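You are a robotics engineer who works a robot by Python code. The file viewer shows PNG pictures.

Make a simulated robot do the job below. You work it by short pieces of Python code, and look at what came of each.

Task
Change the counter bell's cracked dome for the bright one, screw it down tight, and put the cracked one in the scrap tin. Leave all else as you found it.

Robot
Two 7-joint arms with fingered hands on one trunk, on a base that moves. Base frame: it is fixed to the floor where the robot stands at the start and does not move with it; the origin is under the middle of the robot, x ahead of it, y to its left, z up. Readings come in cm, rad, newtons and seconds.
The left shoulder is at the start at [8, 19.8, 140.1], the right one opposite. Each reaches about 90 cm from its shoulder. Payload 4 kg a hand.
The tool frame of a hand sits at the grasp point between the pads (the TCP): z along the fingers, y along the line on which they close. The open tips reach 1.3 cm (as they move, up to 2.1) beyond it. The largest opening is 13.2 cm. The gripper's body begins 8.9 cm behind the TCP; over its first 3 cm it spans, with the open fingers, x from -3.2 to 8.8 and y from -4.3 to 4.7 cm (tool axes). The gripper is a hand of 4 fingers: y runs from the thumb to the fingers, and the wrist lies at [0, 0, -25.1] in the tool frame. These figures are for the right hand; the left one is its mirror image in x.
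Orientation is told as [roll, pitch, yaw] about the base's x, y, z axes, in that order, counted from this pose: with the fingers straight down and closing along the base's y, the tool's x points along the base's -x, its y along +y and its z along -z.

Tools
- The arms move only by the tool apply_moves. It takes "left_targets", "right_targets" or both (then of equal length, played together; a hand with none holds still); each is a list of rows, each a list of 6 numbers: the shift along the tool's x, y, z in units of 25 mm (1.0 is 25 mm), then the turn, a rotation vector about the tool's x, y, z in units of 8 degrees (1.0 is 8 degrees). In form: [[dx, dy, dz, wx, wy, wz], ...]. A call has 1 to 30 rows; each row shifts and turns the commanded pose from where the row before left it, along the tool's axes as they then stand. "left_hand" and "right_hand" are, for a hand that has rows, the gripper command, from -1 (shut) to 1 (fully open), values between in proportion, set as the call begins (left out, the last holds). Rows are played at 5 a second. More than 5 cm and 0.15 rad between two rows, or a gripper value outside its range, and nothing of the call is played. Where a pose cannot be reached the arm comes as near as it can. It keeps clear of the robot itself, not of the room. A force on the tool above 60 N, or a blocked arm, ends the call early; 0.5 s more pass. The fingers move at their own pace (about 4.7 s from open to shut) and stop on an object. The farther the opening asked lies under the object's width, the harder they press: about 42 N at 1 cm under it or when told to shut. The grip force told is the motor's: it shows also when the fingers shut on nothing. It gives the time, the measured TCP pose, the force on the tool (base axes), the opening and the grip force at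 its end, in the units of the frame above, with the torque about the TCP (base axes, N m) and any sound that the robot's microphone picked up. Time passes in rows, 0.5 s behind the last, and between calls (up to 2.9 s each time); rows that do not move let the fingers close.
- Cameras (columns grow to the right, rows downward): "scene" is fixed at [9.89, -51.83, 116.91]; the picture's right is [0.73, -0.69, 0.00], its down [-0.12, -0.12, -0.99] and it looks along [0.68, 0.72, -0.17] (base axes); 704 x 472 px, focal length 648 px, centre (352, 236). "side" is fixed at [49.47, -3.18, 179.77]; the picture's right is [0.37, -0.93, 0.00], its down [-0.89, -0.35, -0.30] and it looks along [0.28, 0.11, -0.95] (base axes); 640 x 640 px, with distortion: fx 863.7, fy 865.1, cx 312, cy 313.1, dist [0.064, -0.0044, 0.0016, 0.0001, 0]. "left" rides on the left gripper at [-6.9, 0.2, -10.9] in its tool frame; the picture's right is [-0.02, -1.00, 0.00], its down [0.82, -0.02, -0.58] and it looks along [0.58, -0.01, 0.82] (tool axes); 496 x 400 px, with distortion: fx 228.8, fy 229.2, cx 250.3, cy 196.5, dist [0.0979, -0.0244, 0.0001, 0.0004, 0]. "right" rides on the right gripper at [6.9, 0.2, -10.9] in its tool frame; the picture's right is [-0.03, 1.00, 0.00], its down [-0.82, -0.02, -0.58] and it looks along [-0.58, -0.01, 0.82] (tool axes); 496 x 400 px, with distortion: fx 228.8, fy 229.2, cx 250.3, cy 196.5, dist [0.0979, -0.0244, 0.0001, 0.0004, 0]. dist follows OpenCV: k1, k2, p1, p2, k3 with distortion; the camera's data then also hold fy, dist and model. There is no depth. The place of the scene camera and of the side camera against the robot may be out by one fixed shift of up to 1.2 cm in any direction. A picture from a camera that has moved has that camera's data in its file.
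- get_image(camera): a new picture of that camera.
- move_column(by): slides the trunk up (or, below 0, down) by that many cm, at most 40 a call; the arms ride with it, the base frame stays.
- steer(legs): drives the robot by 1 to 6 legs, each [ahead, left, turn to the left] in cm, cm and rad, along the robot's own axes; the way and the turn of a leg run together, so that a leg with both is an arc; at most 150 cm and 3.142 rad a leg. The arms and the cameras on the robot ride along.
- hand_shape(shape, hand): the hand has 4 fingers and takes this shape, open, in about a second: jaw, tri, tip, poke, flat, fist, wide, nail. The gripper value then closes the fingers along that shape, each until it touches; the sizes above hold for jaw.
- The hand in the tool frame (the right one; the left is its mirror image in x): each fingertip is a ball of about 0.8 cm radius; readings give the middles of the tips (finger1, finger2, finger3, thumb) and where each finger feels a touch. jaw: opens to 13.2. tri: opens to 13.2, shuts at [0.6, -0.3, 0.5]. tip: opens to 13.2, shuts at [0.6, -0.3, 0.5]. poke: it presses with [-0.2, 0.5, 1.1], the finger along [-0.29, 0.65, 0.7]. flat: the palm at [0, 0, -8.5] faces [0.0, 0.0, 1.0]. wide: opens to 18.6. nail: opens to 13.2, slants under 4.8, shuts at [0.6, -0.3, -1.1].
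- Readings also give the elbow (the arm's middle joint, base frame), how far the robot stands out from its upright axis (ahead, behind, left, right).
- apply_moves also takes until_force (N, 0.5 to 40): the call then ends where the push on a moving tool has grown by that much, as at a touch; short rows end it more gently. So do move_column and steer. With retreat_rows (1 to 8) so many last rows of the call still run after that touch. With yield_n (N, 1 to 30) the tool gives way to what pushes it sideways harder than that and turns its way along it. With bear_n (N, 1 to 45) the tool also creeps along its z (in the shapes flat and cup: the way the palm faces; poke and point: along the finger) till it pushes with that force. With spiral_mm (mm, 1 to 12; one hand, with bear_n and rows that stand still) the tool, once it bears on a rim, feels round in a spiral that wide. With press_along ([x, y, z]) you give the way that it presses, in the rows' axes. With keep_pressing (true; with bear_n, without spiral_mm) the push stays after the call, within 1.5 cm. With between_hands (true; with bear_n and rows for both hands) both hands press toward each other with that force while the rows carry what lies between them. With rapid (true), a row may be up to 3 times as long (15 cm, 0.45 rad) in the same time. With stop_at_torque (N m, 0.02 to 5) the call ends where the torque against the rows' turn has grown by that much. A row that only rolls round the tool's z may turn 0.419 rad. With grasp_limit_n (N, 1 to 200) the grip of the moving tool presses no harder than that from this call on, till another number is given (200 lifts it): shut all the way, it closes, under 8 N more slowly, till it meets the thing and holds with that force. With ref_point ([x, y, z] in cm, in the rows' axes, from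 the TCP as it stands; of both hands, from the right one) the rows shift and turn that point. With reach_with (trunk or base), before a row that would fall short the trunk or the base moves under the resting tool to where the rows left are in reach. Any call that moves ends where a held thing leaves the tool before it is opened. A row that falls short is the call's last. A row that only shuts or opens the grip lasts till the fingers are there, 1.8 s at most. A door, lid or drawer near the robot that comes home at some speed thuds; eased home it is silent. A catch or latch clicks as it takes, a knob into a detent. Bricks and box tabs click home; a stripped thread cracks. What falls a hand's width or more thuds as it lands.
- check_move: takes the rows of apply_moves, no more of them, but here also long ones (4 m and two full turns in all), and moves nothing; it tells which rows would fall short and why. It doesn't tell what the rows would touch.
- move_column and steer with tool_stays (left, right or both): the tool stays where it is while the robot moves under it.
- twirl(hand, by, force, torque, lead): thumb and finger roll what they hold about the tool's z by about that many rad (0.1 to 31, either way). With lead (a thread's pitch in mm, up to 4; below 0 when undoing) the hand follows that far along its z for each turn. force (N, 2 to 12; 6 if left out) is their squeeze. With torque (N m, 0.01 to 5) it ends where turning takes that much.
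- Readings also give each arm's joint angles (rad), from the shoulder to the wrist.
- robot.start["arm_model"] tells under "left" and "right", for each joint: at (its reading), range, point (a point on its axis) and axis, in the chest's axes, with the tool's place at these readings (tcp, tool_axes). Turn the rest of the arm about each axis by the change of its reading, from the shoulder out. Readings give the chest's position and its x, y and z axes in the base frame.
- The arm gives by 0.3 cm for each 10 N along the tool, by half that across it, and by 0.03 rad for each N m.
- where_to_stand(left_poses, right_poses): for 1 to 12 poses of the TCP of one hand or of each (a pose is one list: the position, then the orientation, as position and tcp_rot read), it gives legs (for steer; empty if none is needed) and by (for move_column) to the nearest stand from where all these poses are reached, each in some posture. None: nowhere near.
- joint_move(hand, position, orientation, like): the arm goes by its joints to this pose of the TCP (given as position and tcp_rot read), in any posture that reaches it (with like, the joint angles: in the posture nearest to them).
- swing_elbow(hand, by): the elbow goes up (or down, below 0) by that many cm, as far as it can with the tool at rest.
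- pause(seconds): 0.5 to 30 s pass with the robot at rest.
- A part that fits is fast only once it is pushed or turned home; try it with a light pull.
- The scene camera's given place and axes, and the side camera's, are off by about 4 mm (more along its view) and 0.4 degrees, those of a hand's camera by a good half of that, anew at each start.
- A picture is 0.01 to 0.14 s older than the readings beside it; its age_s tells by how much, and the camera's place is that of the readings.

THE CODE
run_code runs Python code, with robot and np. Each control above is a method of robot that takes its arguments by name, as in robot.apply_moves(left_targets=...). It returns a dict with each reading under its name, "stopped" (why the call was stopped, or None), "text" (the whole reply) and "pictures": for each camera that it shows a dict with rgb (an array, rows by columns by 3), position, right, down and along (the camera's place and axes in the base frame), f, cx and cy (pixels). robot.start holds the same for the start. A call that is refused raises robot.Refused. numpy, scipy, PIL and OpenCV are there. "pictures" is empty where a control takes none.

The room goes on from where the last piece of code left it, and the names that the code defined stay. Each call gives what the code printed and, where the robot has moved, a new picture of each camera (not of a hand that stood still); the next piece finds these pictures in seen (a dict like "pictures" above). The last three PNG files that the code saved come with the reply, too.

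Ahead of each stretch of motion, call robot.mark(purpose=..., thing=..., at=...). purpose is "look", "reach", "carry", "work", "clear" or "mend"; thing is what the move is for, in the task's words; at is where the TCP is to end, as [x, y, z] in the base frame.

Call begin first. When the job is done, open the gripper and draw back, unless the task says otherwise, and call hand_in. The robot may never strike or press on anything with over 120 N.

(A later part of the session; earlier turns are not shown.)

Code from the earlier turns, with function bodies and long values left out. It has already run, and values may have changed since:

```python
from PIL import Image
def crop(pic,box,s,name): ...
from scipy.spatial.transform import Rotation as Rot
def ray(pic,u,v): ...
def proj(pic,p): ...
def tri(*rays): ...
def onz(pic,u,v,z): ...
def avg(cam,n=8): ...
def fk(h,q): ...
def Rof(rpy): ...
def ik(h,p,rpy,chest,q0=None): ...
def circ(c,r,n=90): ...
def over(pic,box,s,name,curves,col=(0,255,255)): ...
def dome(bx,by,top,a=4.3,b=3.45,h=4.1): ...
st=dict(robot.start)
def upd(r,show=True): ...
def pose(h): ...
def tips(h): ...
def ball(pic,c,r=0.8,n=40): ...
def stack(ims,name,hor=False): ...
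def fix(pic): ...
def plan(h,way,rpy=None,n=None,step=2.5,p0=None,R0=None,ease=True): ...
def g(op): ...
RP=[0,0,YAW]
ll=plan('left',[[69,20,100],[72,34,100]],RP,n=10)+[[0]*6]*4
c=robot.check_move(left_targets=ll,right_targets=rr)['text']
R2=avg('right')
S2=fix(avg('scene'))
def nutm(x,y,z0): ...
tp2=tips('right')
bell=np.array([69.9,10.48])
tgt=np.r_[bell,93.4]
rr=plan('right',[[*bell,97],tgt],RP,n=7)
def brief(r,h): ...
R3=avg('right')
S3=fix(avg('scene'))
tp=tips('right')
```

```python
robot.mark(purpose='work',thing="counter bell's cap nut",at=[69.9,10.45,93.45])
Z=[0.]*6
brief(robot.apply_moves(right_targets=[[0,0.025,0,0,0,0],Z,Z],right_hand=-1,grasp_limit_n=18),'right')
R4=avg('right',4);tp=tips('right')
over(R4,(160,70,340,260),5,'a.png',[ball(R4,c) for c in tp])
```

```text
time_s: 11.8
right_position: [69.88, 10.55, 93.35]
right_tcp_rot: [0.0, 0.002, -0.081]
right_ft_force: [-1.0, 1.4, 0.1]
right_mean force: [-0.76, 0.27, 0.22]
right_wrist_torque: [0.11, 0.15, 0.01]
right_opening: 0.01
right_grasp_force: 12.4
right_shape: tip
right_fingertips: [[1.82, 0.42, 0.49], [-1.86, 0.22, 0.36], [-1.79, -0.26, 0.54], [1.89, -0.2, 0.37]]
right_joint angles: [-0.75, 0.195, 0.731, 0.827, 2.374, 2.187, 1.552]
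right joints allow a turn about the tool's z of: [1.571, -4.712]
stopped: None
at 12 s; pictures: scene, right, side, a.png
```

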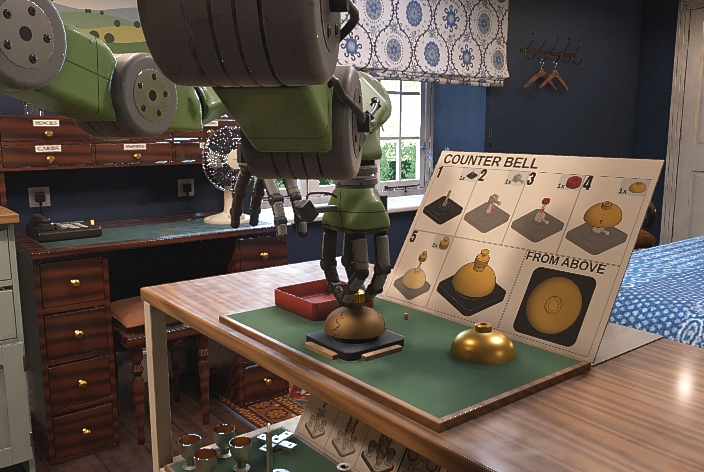

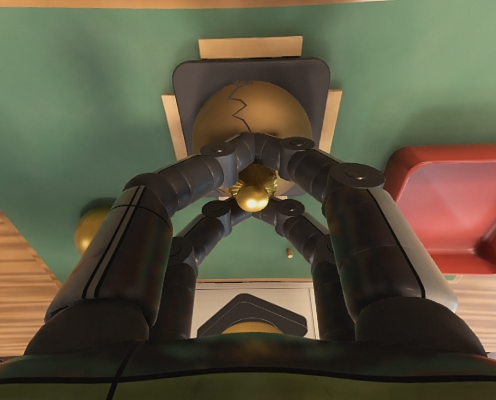

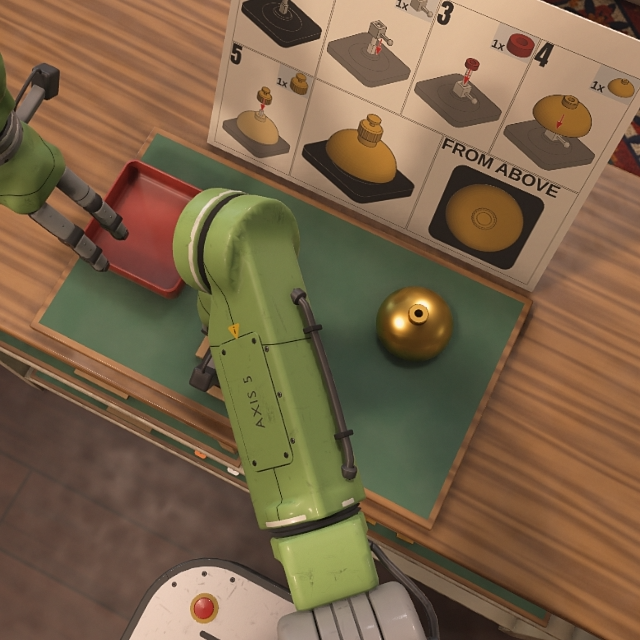

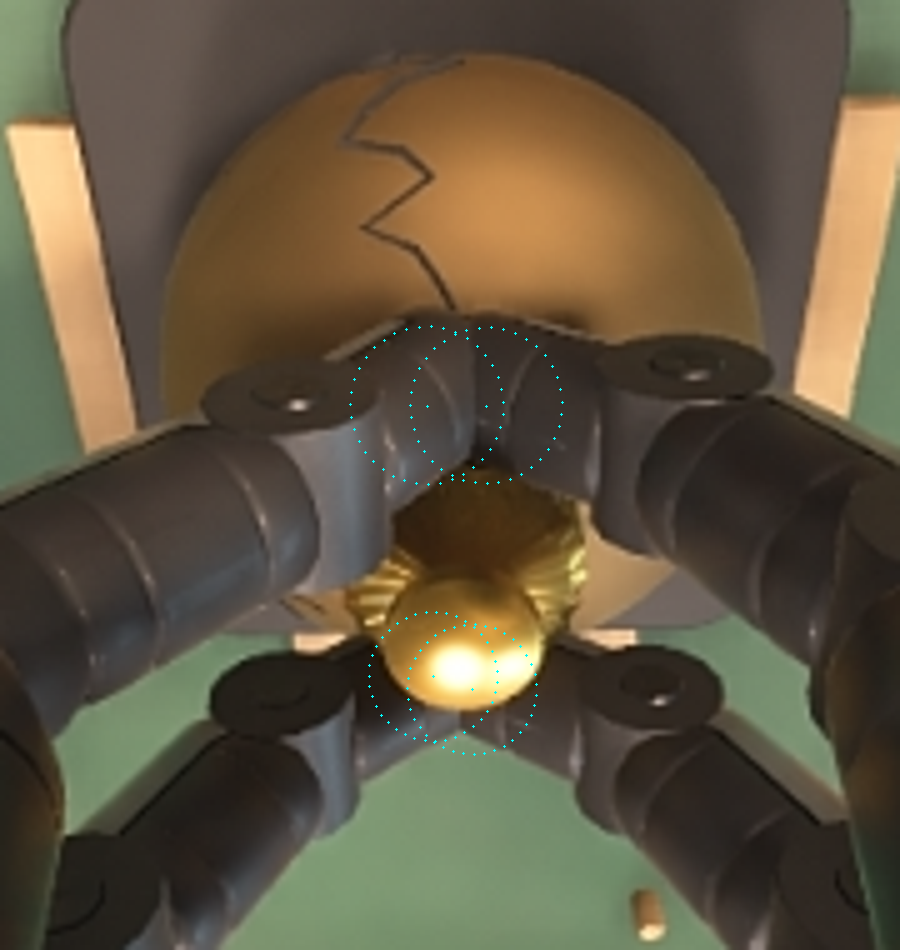

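```python
print(st['text']); print([k for k in st])
S4=fix(avg('scene'))
over(S4,(315,245,405,345),10,'b.png',[])
im=np.clip((R4['rgb']/255.)**0.55*255,0,255).astype(np.uint8)
crop({'rgb':im},(195,115,315,235),9,'a.png')
```

```text
time_s: 11.8
left_position: [72.07, 33.89, 100.17]
left_tcp_rot: [-0.001, 0.004, -0.08]
left_ft_force: [1.0, 1.1, 0.2]
left_mean force: [-0.13, -0.09, 0.03]
left_wrist_torque: [-0.01, 0.03, -0.05]
left_opening: 13.18
left_grasp_force: 0.2
left_shape: jaw
left_fingertips: [[-1.77, 7.37, 0.5], [1.8, 7.42, 0.54], [1.83, -7.46, 0.5], [-1.83, -7.42, 0.51]]
left_joint angles: [0.45, -0.375, 1.454, 0.794, 2.239, 2.388, -2.923]
left_elbow: [43.39, 22.83, 119.5]
right_position: [69.88, 10.55, 93.35]
right_tcp_rot: [0.0, 0.002, -0.081]
right_ft_force: [-1.0, 1.4, 0.1]
right_mean force: [-0.76, 0.27, 0.22]
right_wrist_torque: [0.11, 0.15, 0.01]
right_opening: 0.01
right_grasp_force: 12.4
right_shape: tip
right_fingertips: [[1.82, 0.42, 0.49], [-1.86, 0.22, 0.36], [-1.79, -0.26, 0.54], [1.89, -0.2, 0.37]]
right_joint angles: [-0.75, 0.195, 0.731, 0.827, 2.374, 2.187, 1.552]
right_elbow: [45.89, -8.61, 116.51]
right joints allow a turn about the tool's z of: [1.571, -4.712]
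trunk travel left (down, up): [-81.0, 3.0]
robot x, y, heading: [24.56, 0.12, -0.082]
stands out: [54.2, 27.5, 45.9, 29.2]
chest position: [24.7, 0.21, 140.15]
chest axes: [[0.9967, -0.0807, -0.0018], [0.0807, 0.9967, -0.0014], [0.002, 0.0013, 1.0]]
['stopped', 'text', 'time_s', 'left_position', 'left_tcp_rot', 'left_ft_force', 'left_wrist_torque', 'left_opening', 'left_grasp_force', 'left_shape', 'left_fingertips', 'left_joint angles', 'left_elbow', 'right_position', 'right_tcp_rot', 'right_ft_force', 'right_wrist_torque', 'right_opening', 'right_grasp_force', 'right_shape', 'right_fingertips', 'right_joint angles', 'right_elbow', 'trunk travel left (down, up)', 'robot x, y, heading', 'stands out', 'chest position', 'chest axes', 'pictures', 'arm_model', "left joints allow a turn about the tool's z of", "right joints allow a turn about the tool's z of", 'left_mean force', 'right_mean force']
at 12 s; pictures: b.png, a.png
```

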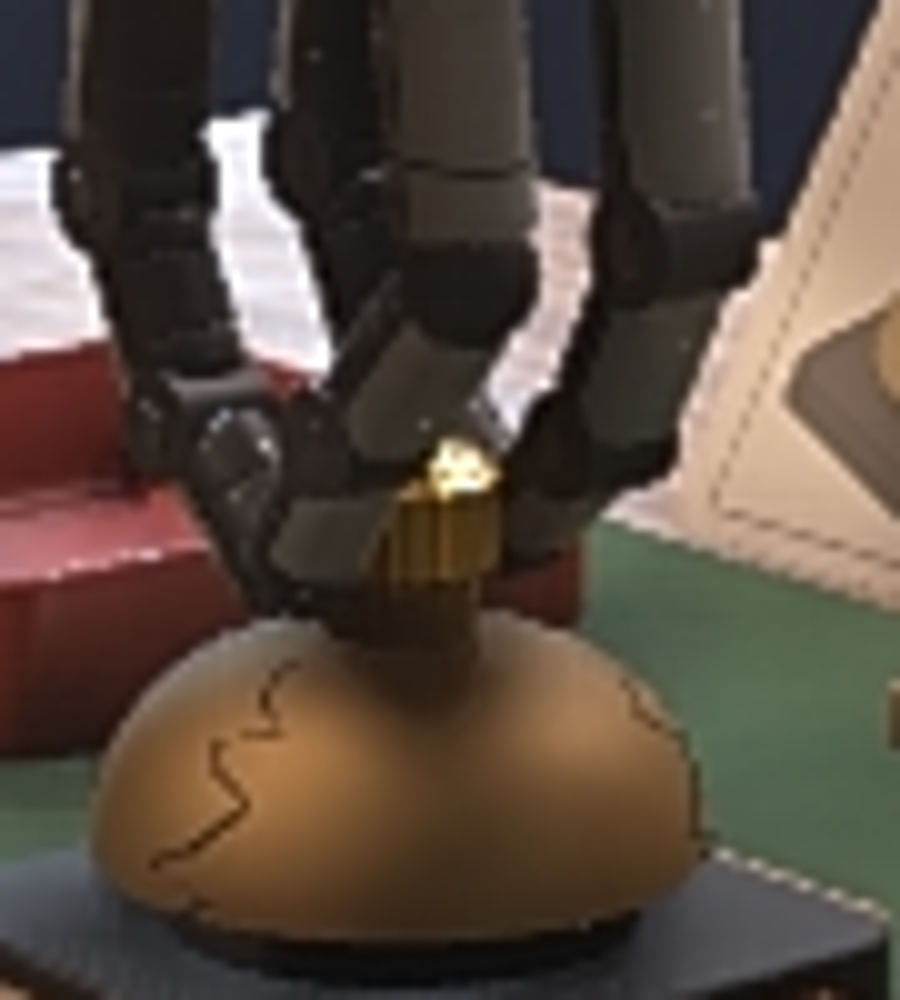

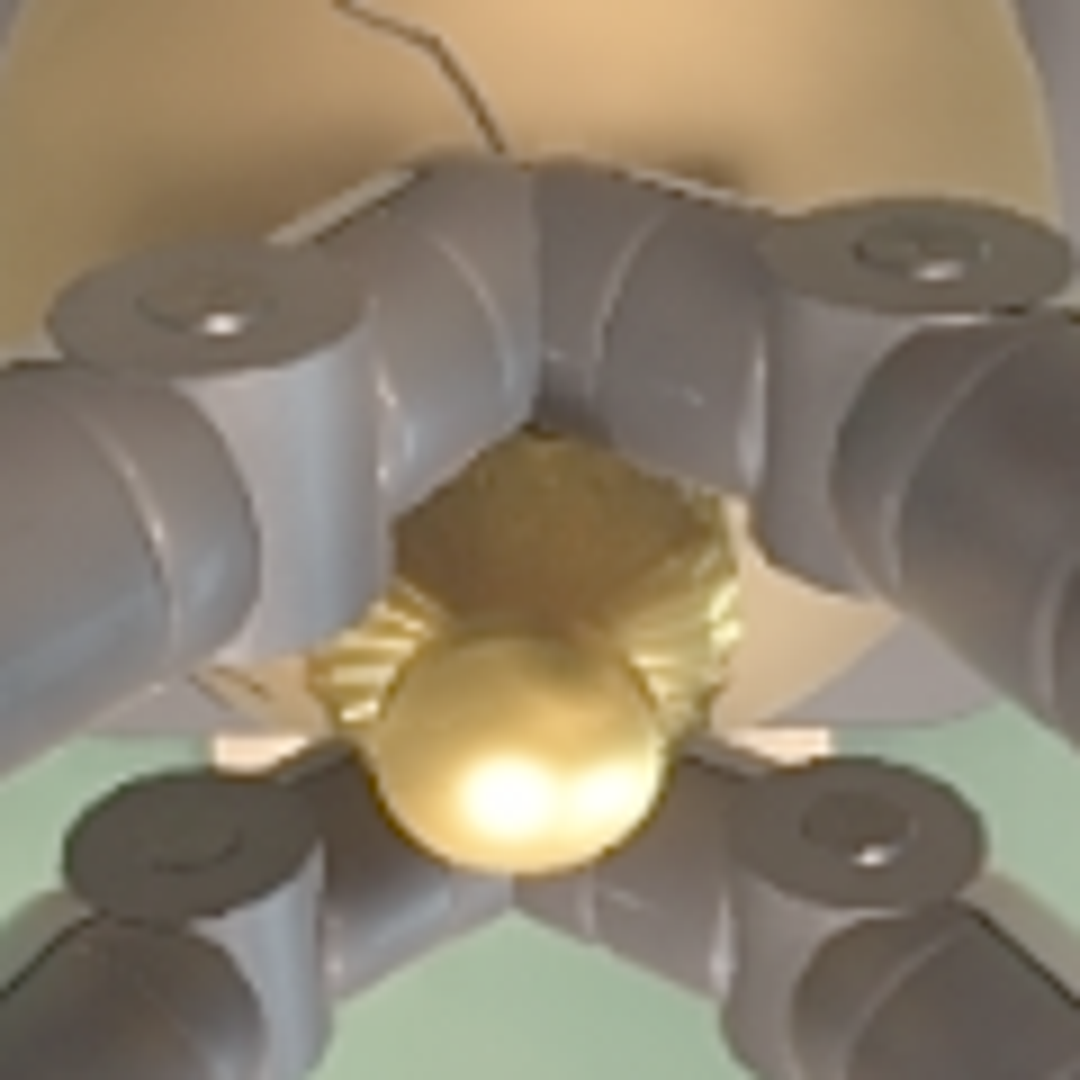

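```python
from scipy.ndimage import map_coordinates
def unwrap(pic,c,rs,zs,n=720,yaw=0):
    t=np.linspace(0,2*np.pi,n,endpoint=False)+yaw; out=[]
    for r,z in zip(rs,zs):
        uv=proj(pic,np.c_[c[0]+r*np.cos(t),c[1]+r*np.sin(t),np.full(n,z)])-0.5
        out.append(np.stack([map_coordinates(pic['rgb'][...,k].astype(float),[uv[:,1],uv[:,0]],order=3) for k in range(3)],-1))
    return np.clip(np.array(out),0,255).astype(np.uint8)
rs=np.linspace(0.7,1.6,60)
u=unwrap(R2,(69.86,10.44),rs,np.full(60,93.55))
Image.fromarray(u).resize((1440,240)).save('a.png')
s=u[25:42].mean((0,2)); f=np.abs(np.fft.rfft(s-s.mean())); print([(i,int(f[i])) for i in range(12,40)])
```

```text
[(12, 669), (13, 413), (14, 676), (15, 363), (16, 1214), (17, 884), (18, 254), (19, 956), (20, 1309), (21, 993), (22, 186), (23, 769), (24, 2050), (25, 2335), (26, 1800), (27, 2520), (28, 2581), (29, 142), (30, 1120), (31, 897), (32, 1150), (33, 288), (34, 537), (35, 475), (36, 329), (37, 103), (38, 143), (39, 515)]
at 12 s; pictures: a.png
```

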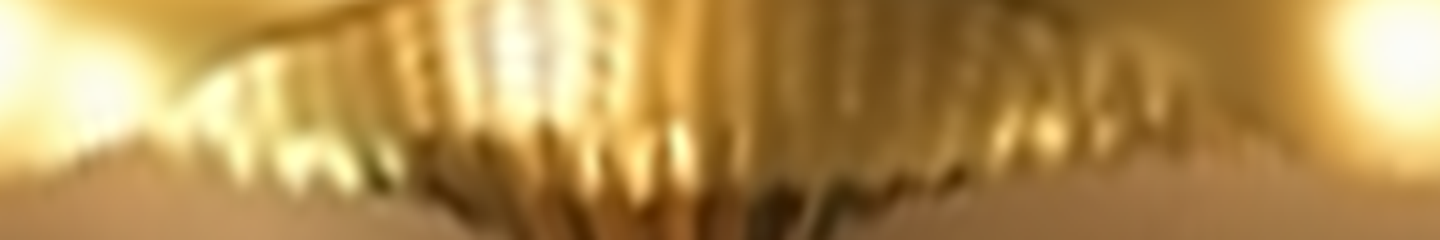

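```python
def roll(ang,n,lead=0.0):
    # ang about tool z (negative undoes), lead in mm per turn
    return [[0.,0.,float(lead*ang/(2*np.pi)/n/25),0.,0.,float(np.degrees(ang)/n/8)] for i in range(n)]
robot.mark(purpose='work',thing="counter bell's cap nut",at=[69.9,10.5,93.5])
brief(robot.apply_moves(right_targets=roll(-0.56,7,2.0),stop_at_torque=0.12),'right')
```

```text
time_s: 13.7
right_position: [69.88, 10.54, 93.41]
right_tcp_rot: [0.002, 0.005, 0.484]
right_ft_force: [-1.6, -0.9, 2.1]
right_wrist_torque: [-0.02, -0.03, -0.02]
right_opening: 0.01
right_grasp_force: 13.8
right_shape: tip
right_fingertips: [[1.75, 0.49, 0.6], [-1.86, 0.19, 0.37], [-1.78, -0.52, 0.63], [1.94, -0.09, 0.39]]
right_joint angles: [-0.75, 0.182, 0.789, 0.766, 2.389, 2.161, 1.004]
right joints allow a turn about the tool's z of: [2.094, -4.189]
stopped: None
at 14 s; pictures: scene, right, side
```

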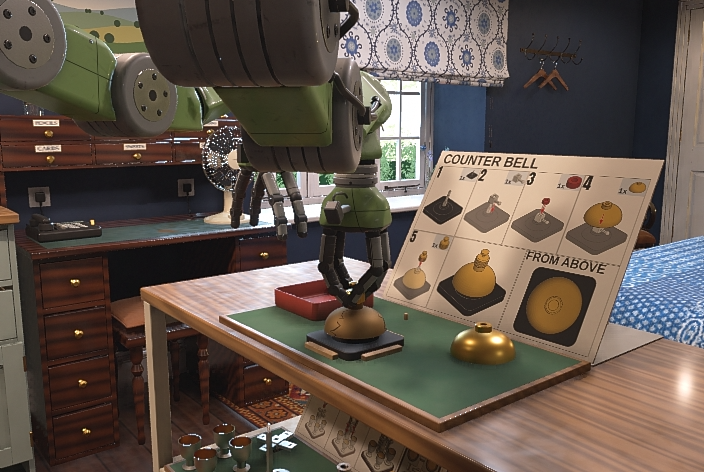

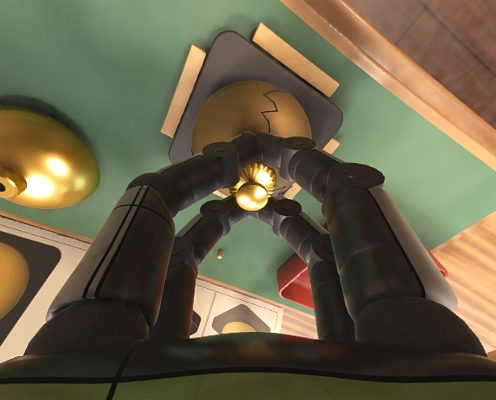

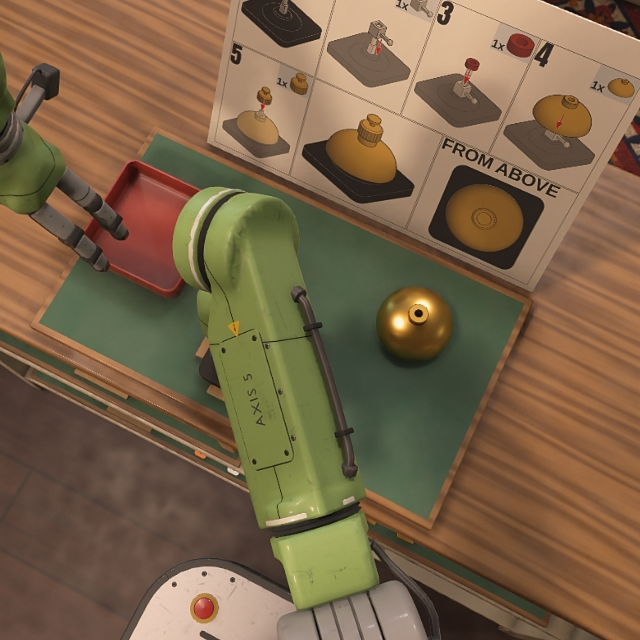

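```python
R5=avg('right');S5=fix(avg('scene'))
def gam(p,e=0.6):
    q=dict(p); q['rgb']=np.clip((np.asarray(p['rgb'])/255.)**e*255,0,255).astype(np.uint8); return q
stack([over(gam(p),(222,152,286,216),11,None,[]) for p in (R4,R5)],'a.png',True)
stack([over(gam(p),(335,275,378,318),12,None,[]) for p in (S2,S4,S5)],'b.png',True)
```

```text
at 14 s; pictures: a.png, b.png
```

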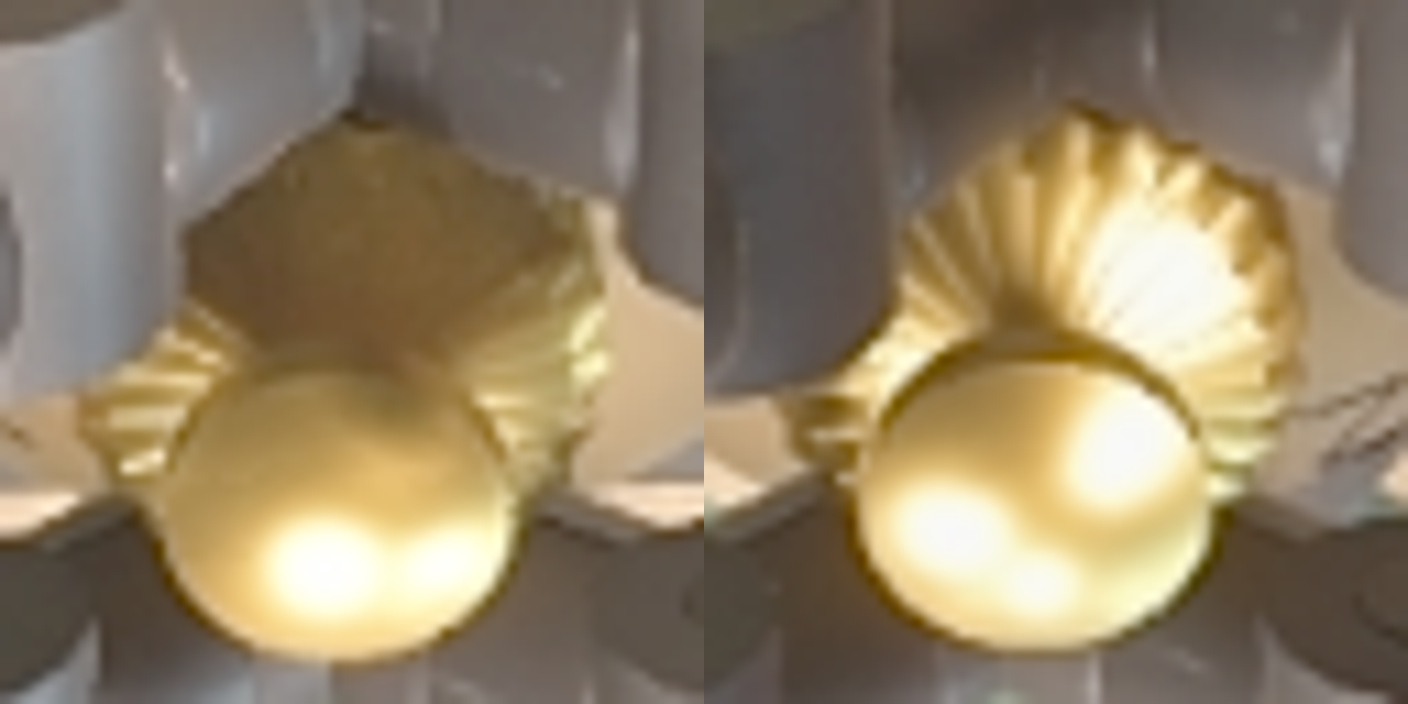

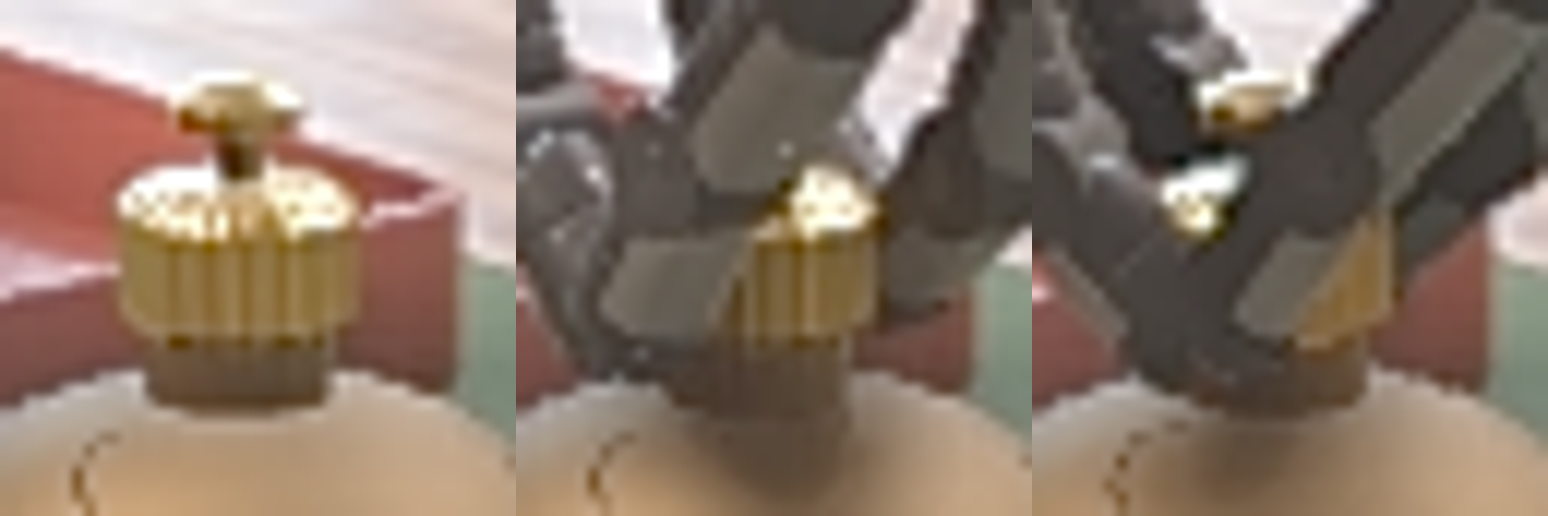

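```python
rr=roll(-4.05,13,2.0)
c=robot.check_move(right_targets=rr)['text']; print(c.split('\n')[0])
if 'every row' in c:
    brief(robot.apply_moves(right_targets=rr,stop_at_torque=0.6),'right')
    R6=avg('right');S6=fix(avg('scene'))
    stack([over(gam(p),(222,152,286,216),11,None,[]) for p in (R5,R6)],'a.png',True)
    stack([over(gam(p),(335,275,378,318),12,None,[]) for p in (S2,S5,S6)],'b.png',True)
```

```text
every row is in reach
time_s: 16.8
right_position: [69.89, 10.52, 93.46]
right_tcp_rot: [0.001, -0.003, -1.747]
right_ft_force: [-0.1, 0.0, 0.6]
right_wrist_torque: [0.02, -0.03, 0.0]
right_opening: 0.01
right_grasp_force: 12.3
right_shape: tip
right_fingertips: [[1.75, 0.49, 0.6], [-1.8, 0.08, 0.4], [-1.78, -0.61, 0.57], [1.89, -0.2, 0.35]]
right_joint angles: [-0.75, 0.11, 1.183, 0.271, 2.532, 1.895, -2.902]
right joints allow a turn about the tool's z of: [6.109, -0.175]
stopped: None
at 17 s; pictures: scene, right, side, a.png, b.png
```

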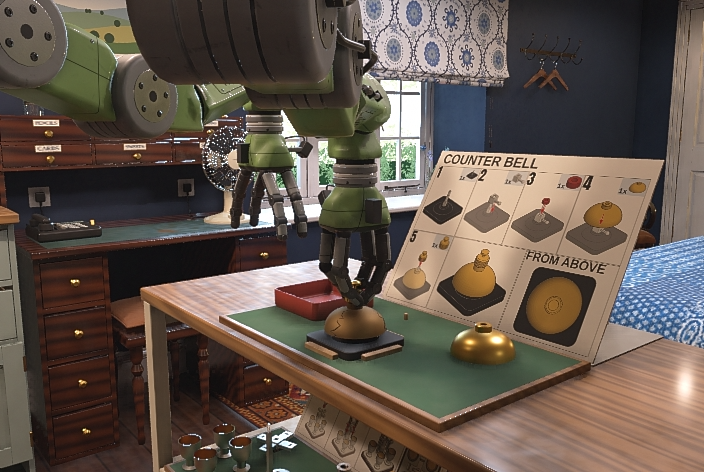

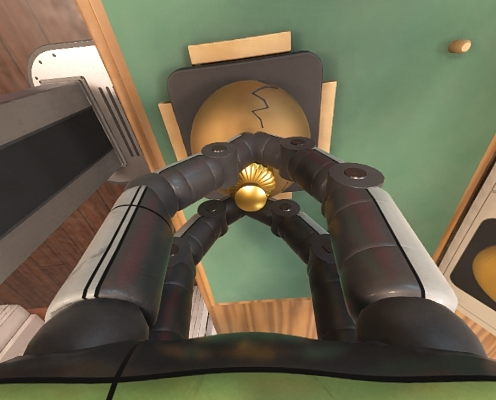

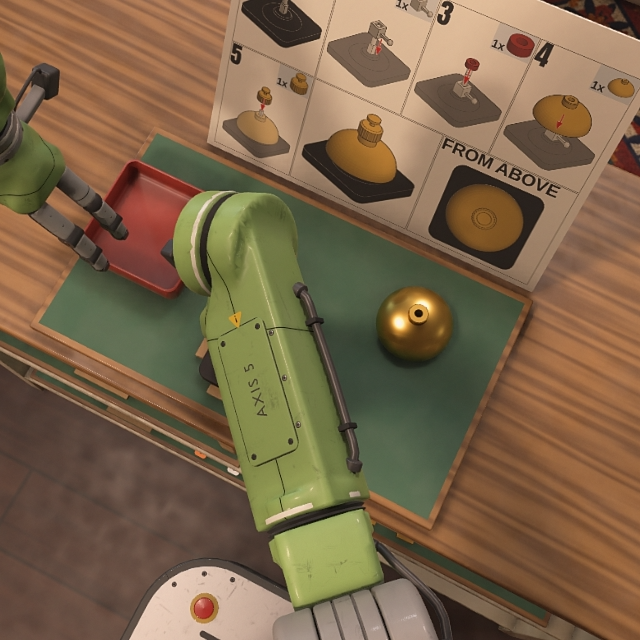

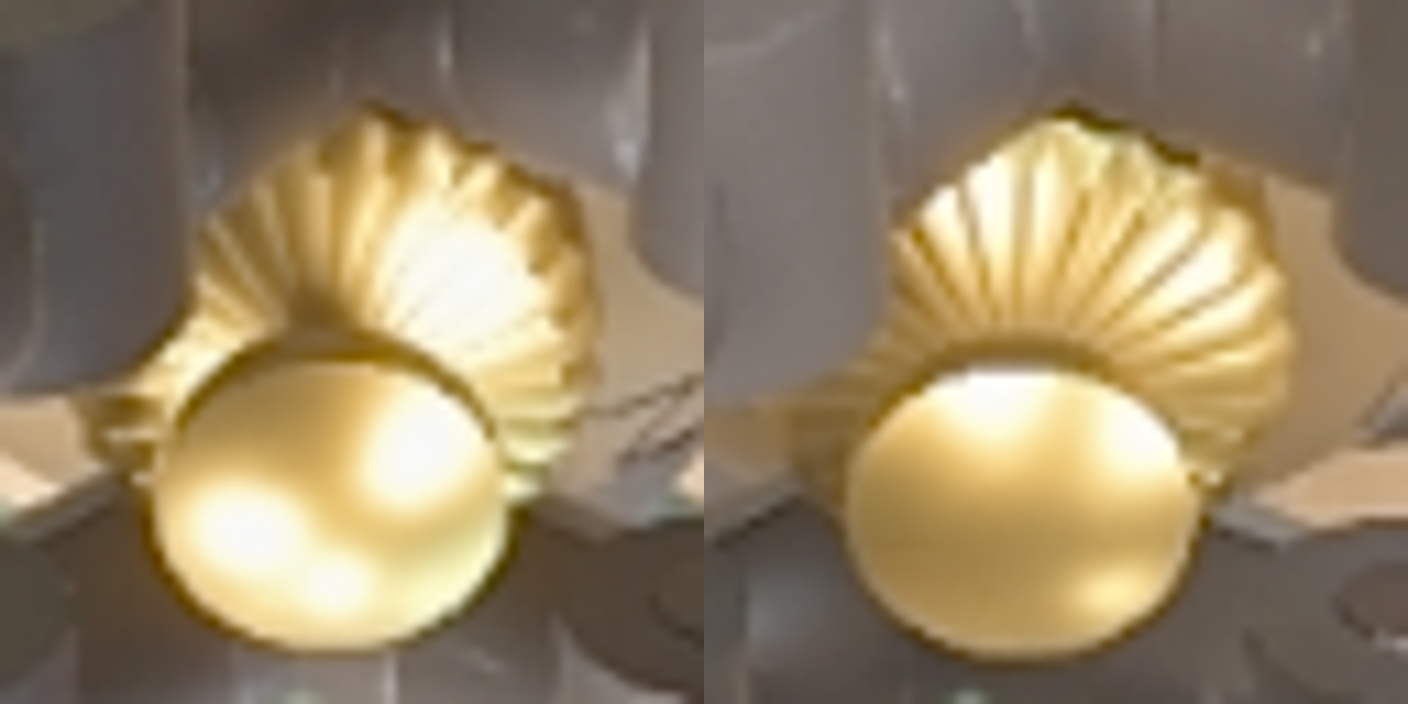

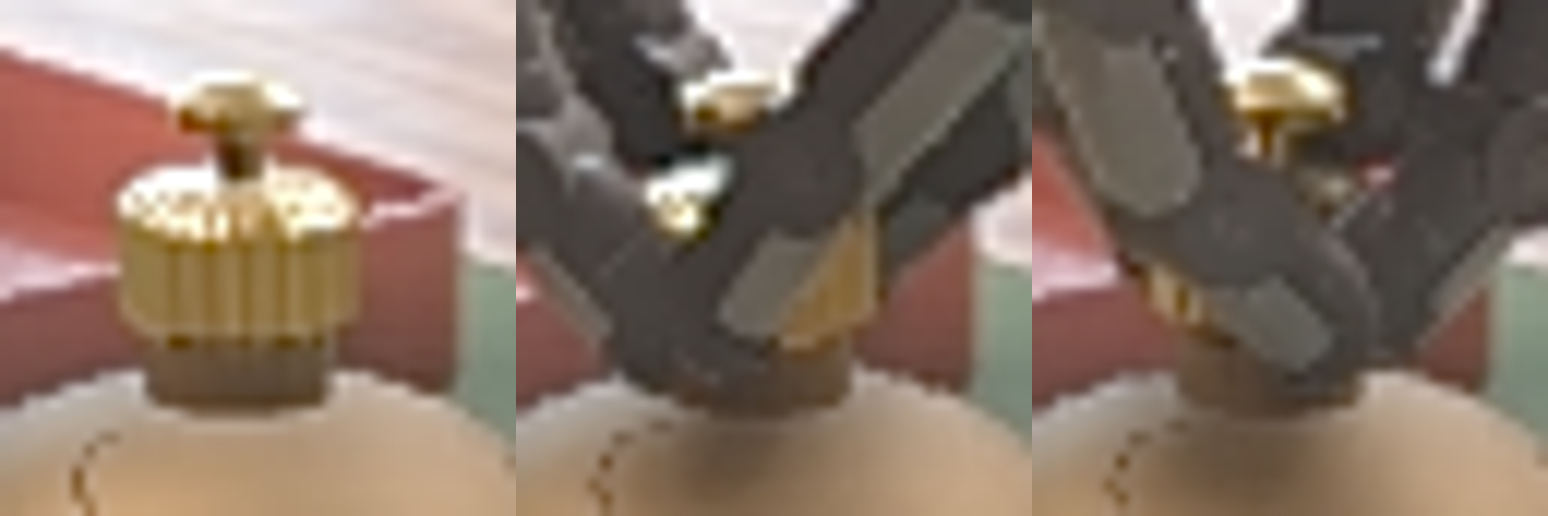

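```python
def short(r,h='right'):
    upd(r,False)
    ex=[l for l in r['text'].split('\n') if not l.startswith(('left_','right_','chest','stands','robot x','trunk','time','left joints','right joints')) or 'touch' in l]
    print('t',r['time_s'],'pos',r[h+'_position'],'rot',r[h+'_tcp_rot'],'F',r[h+'_ft_force'],'Fm',r.get(h+'_mean force'),'T',r[h+'_wrist_torque'],'op',r[h+'_opening'],'gf',r[h+'_grasp_force'])
    print('   tips',r[h+'_fingertips'],'q',r[h+'_joint angles'],'stopped',r['stopped'],ex); return r
robot.mark(purpose='work',thing="counter bell's cap nut",at=[69.9,10.5,93.8])
short(robot.apply_moves(right_targets=[Z]+roll(5.82,14),right_hand=g(1.8)))
S7=fix(avg('scene'))
short(robot.apply_moves(right_targets=[Z]+roll(-5.75,15,2.0)+[[0,0,-0.05,0,0,0],Z,Z,Z],right_hand=-1,stop_at_torque=0.6))
R8=avg('right');S8=fix(avg('scene'))
stack([over(gam(p),(222,152,286,216),11,None,[]) for p in (R6,R8)],'a.png',True)
stack([over(gam(p),(335,272,378,365),10,None,[]) for p in (S2,S7,S8)],'b.png',True)
```

```text
t 20.9 pos [69.87, 10.5, 93.43] rot [0.003, -0.001, -1.295] F [0.4, -0.3, -0.3] Fm None T [0.02, 0.01, -0.04] op 1.98 gf 0.1
   tips [[1.82, 1.79, 0.48], [-1.82, 1.72, 0.53], [-1.79, -1.62, 0.52], [1.85, -1.69, 0.54]] q [-0.752, 0.284, 0.48, 1.054, 2.307, 2.285, 2.705] stopped None []
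t 26.2 pos [69.88, 10.59, 93.63] rot [0.002, 0.003, -1.822] F [-1.9, -1.3, -2.7] Fm [-1.72, -0.82, -2.44] T [-0.02, -0.01, -0.04] op 0.0 gf 17.8
   tips [[1.81, 0.78, 0.66], [-1.79, 0.08, 0.3], [-1.84, -0.7, 0.62], [1.93, -0.01, 0.29]] q [-0.752, 0.108, 1.082, 0.433, 2.491, 1.976, -2.869] stopped None []
at 26 s; pictures: scene, right, side, a.png, b.png
```

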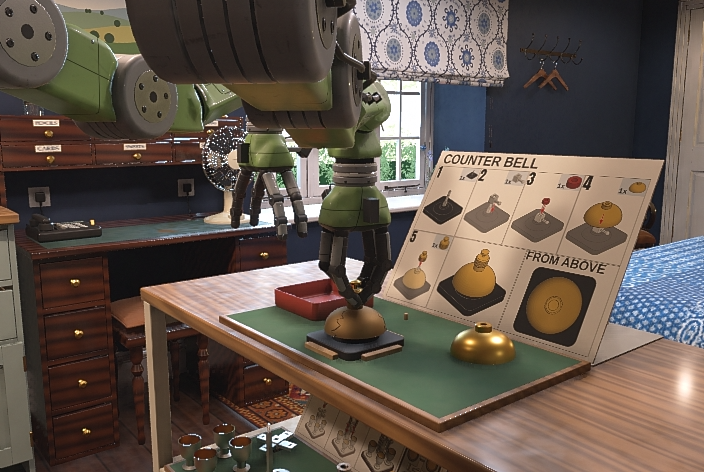

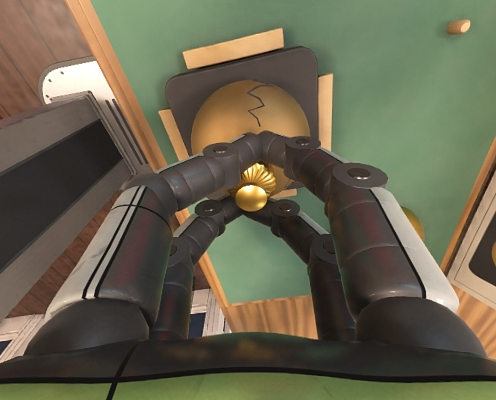

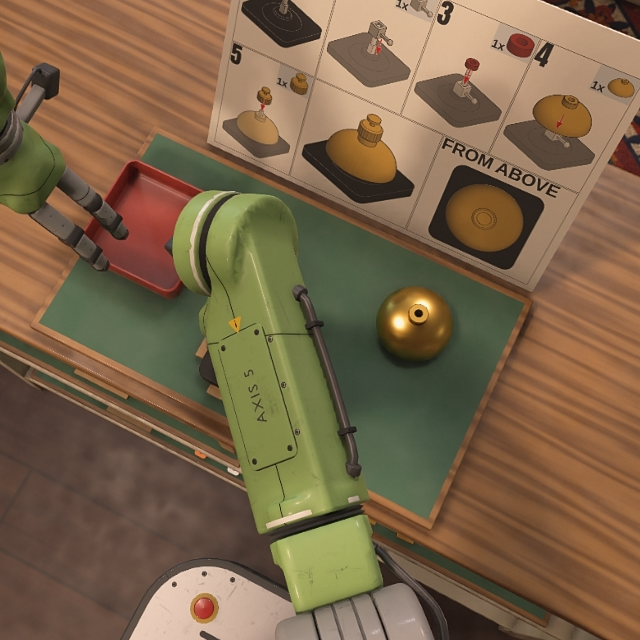

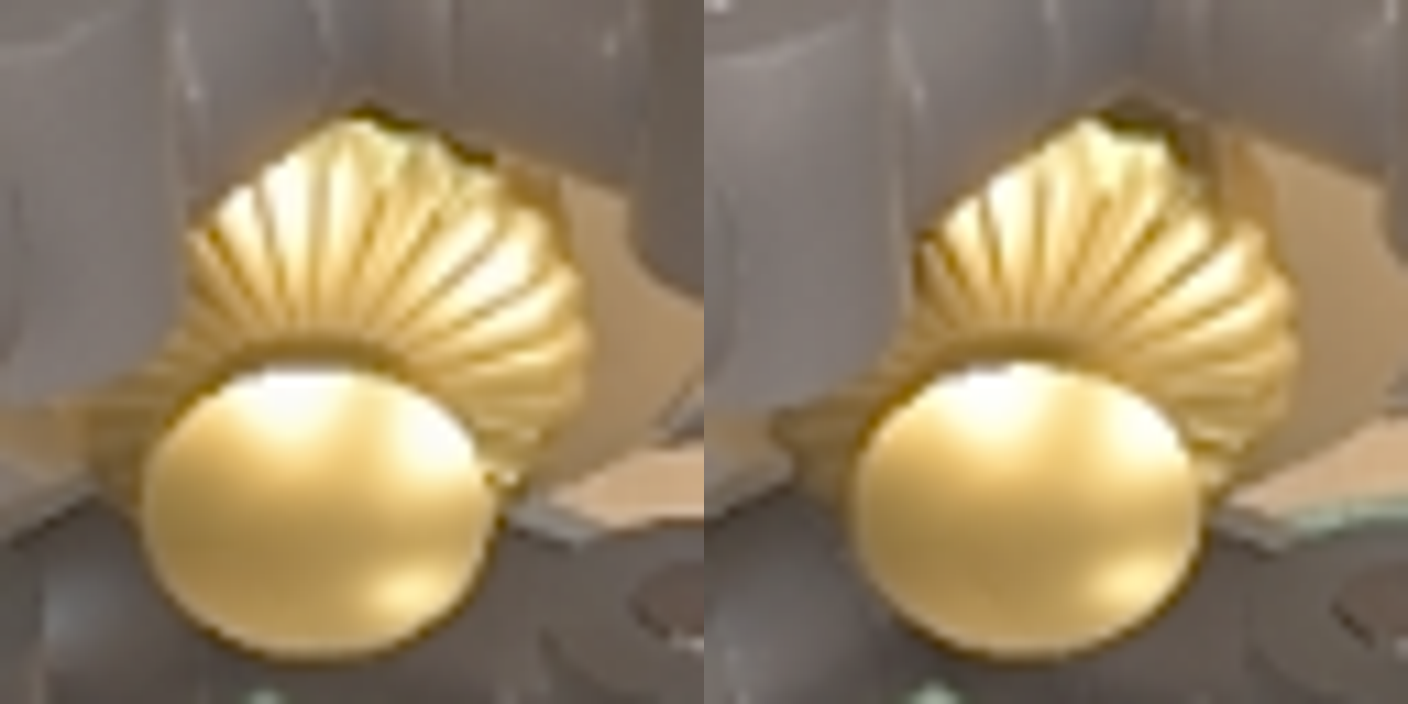

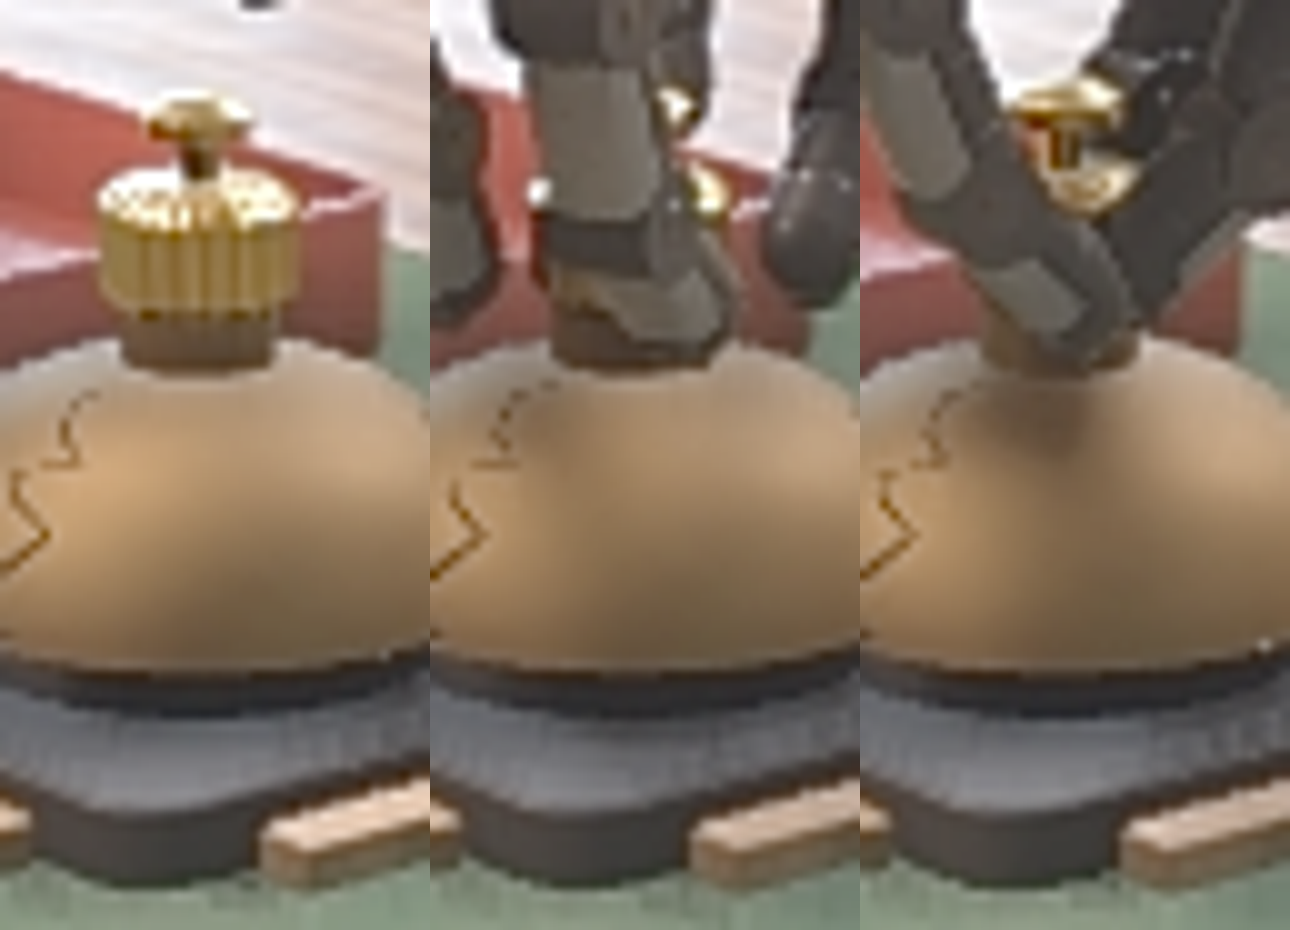

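```python
def shiftrow(h,d):
    p,R=pose(h); return [float(x) for x in R.T@np.array(d,float)/2.5]+[0.,0.,0.]
def rollw(h,ang,n,d=(0,0,0),lead=0.0):
    # roll with a world shift d spread over the rows
    p,R=pose(h); rows=roll(ang,n,lead)
    for i,r in enumerate(rows):
        Ri=R@Rot.from_rotvec([0,0,ang*i/n]).as_matrix(); s=Ri.T@np.array(d,float)/n/2.5
        for k in range(3): r[k]+=float(s[k])
    return rows
robot.mark(purpose='work',thing="counter bell's cap nut",at=[69.85,10.5,93.9])
short(robot.apply_moves(right_targets=[Z]+rollw('right',5.75,14,(-0.04,-0.03,-0.05)),right_hand=g(1.8)))
S9=fix(avg('scene'))
short(robot.apply_moves(right_targets=[Z]+roll(-5.75,15,1.5)+[[0,0,-0.06,0,0,0],Z,Z,Z],right_hand=-1,stop_at_torque=0.6))
R10=avg('right');S10=fix(avg('scene'))
stack([over(gam(p),(222,152,286,216),11,None,[]) for p in (R8,R10)],'a.png',True)
stack([over(gam(p),(335,272,378,365),9,None,[]) for p in (S2,S8,S9,S10)],'b.png',True)
```

```text
t 30.3 pos [69.87, 10.61, 93.71] rot [0.004, -0.001, -1.295] F [0.3, 0.0, -0.5] Fm None T [0.0, 0.0, 0.02] op 1.84 gf 0.1
   tips [[1.75, 1.68, 0.51], [-1.82, 1.71, 0.55], [-1.83, -1.58, 0.5], [1.78, -1.65, 0.52]] q [-0.752, 0.34, 0.354, 1.157, 2.269, 2.34, 2.667] stopped None []
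t 35.5 pos [69.92, 10.62, 93.89] rot [0.002, -0.002, -1.825] F [-1.1, -1.2, -3.3] Fm [-1.21, -0.62, -3.22] T [0.04, 0.0, -0.04] op 0.0 gf 18.0
   tips [[1.87, 0.51, 0.43], [-1.84, 0.41, 0.4], [-1.75, -0.63, 0.56], [1.93, -0.38, 0.41]] q [-0.752, 0.115, 1.066, 0.456, 2.475, 2.005, -2.88] stopped None []
at 36 s; pictures: scene, right, side, a.png, b.png
```

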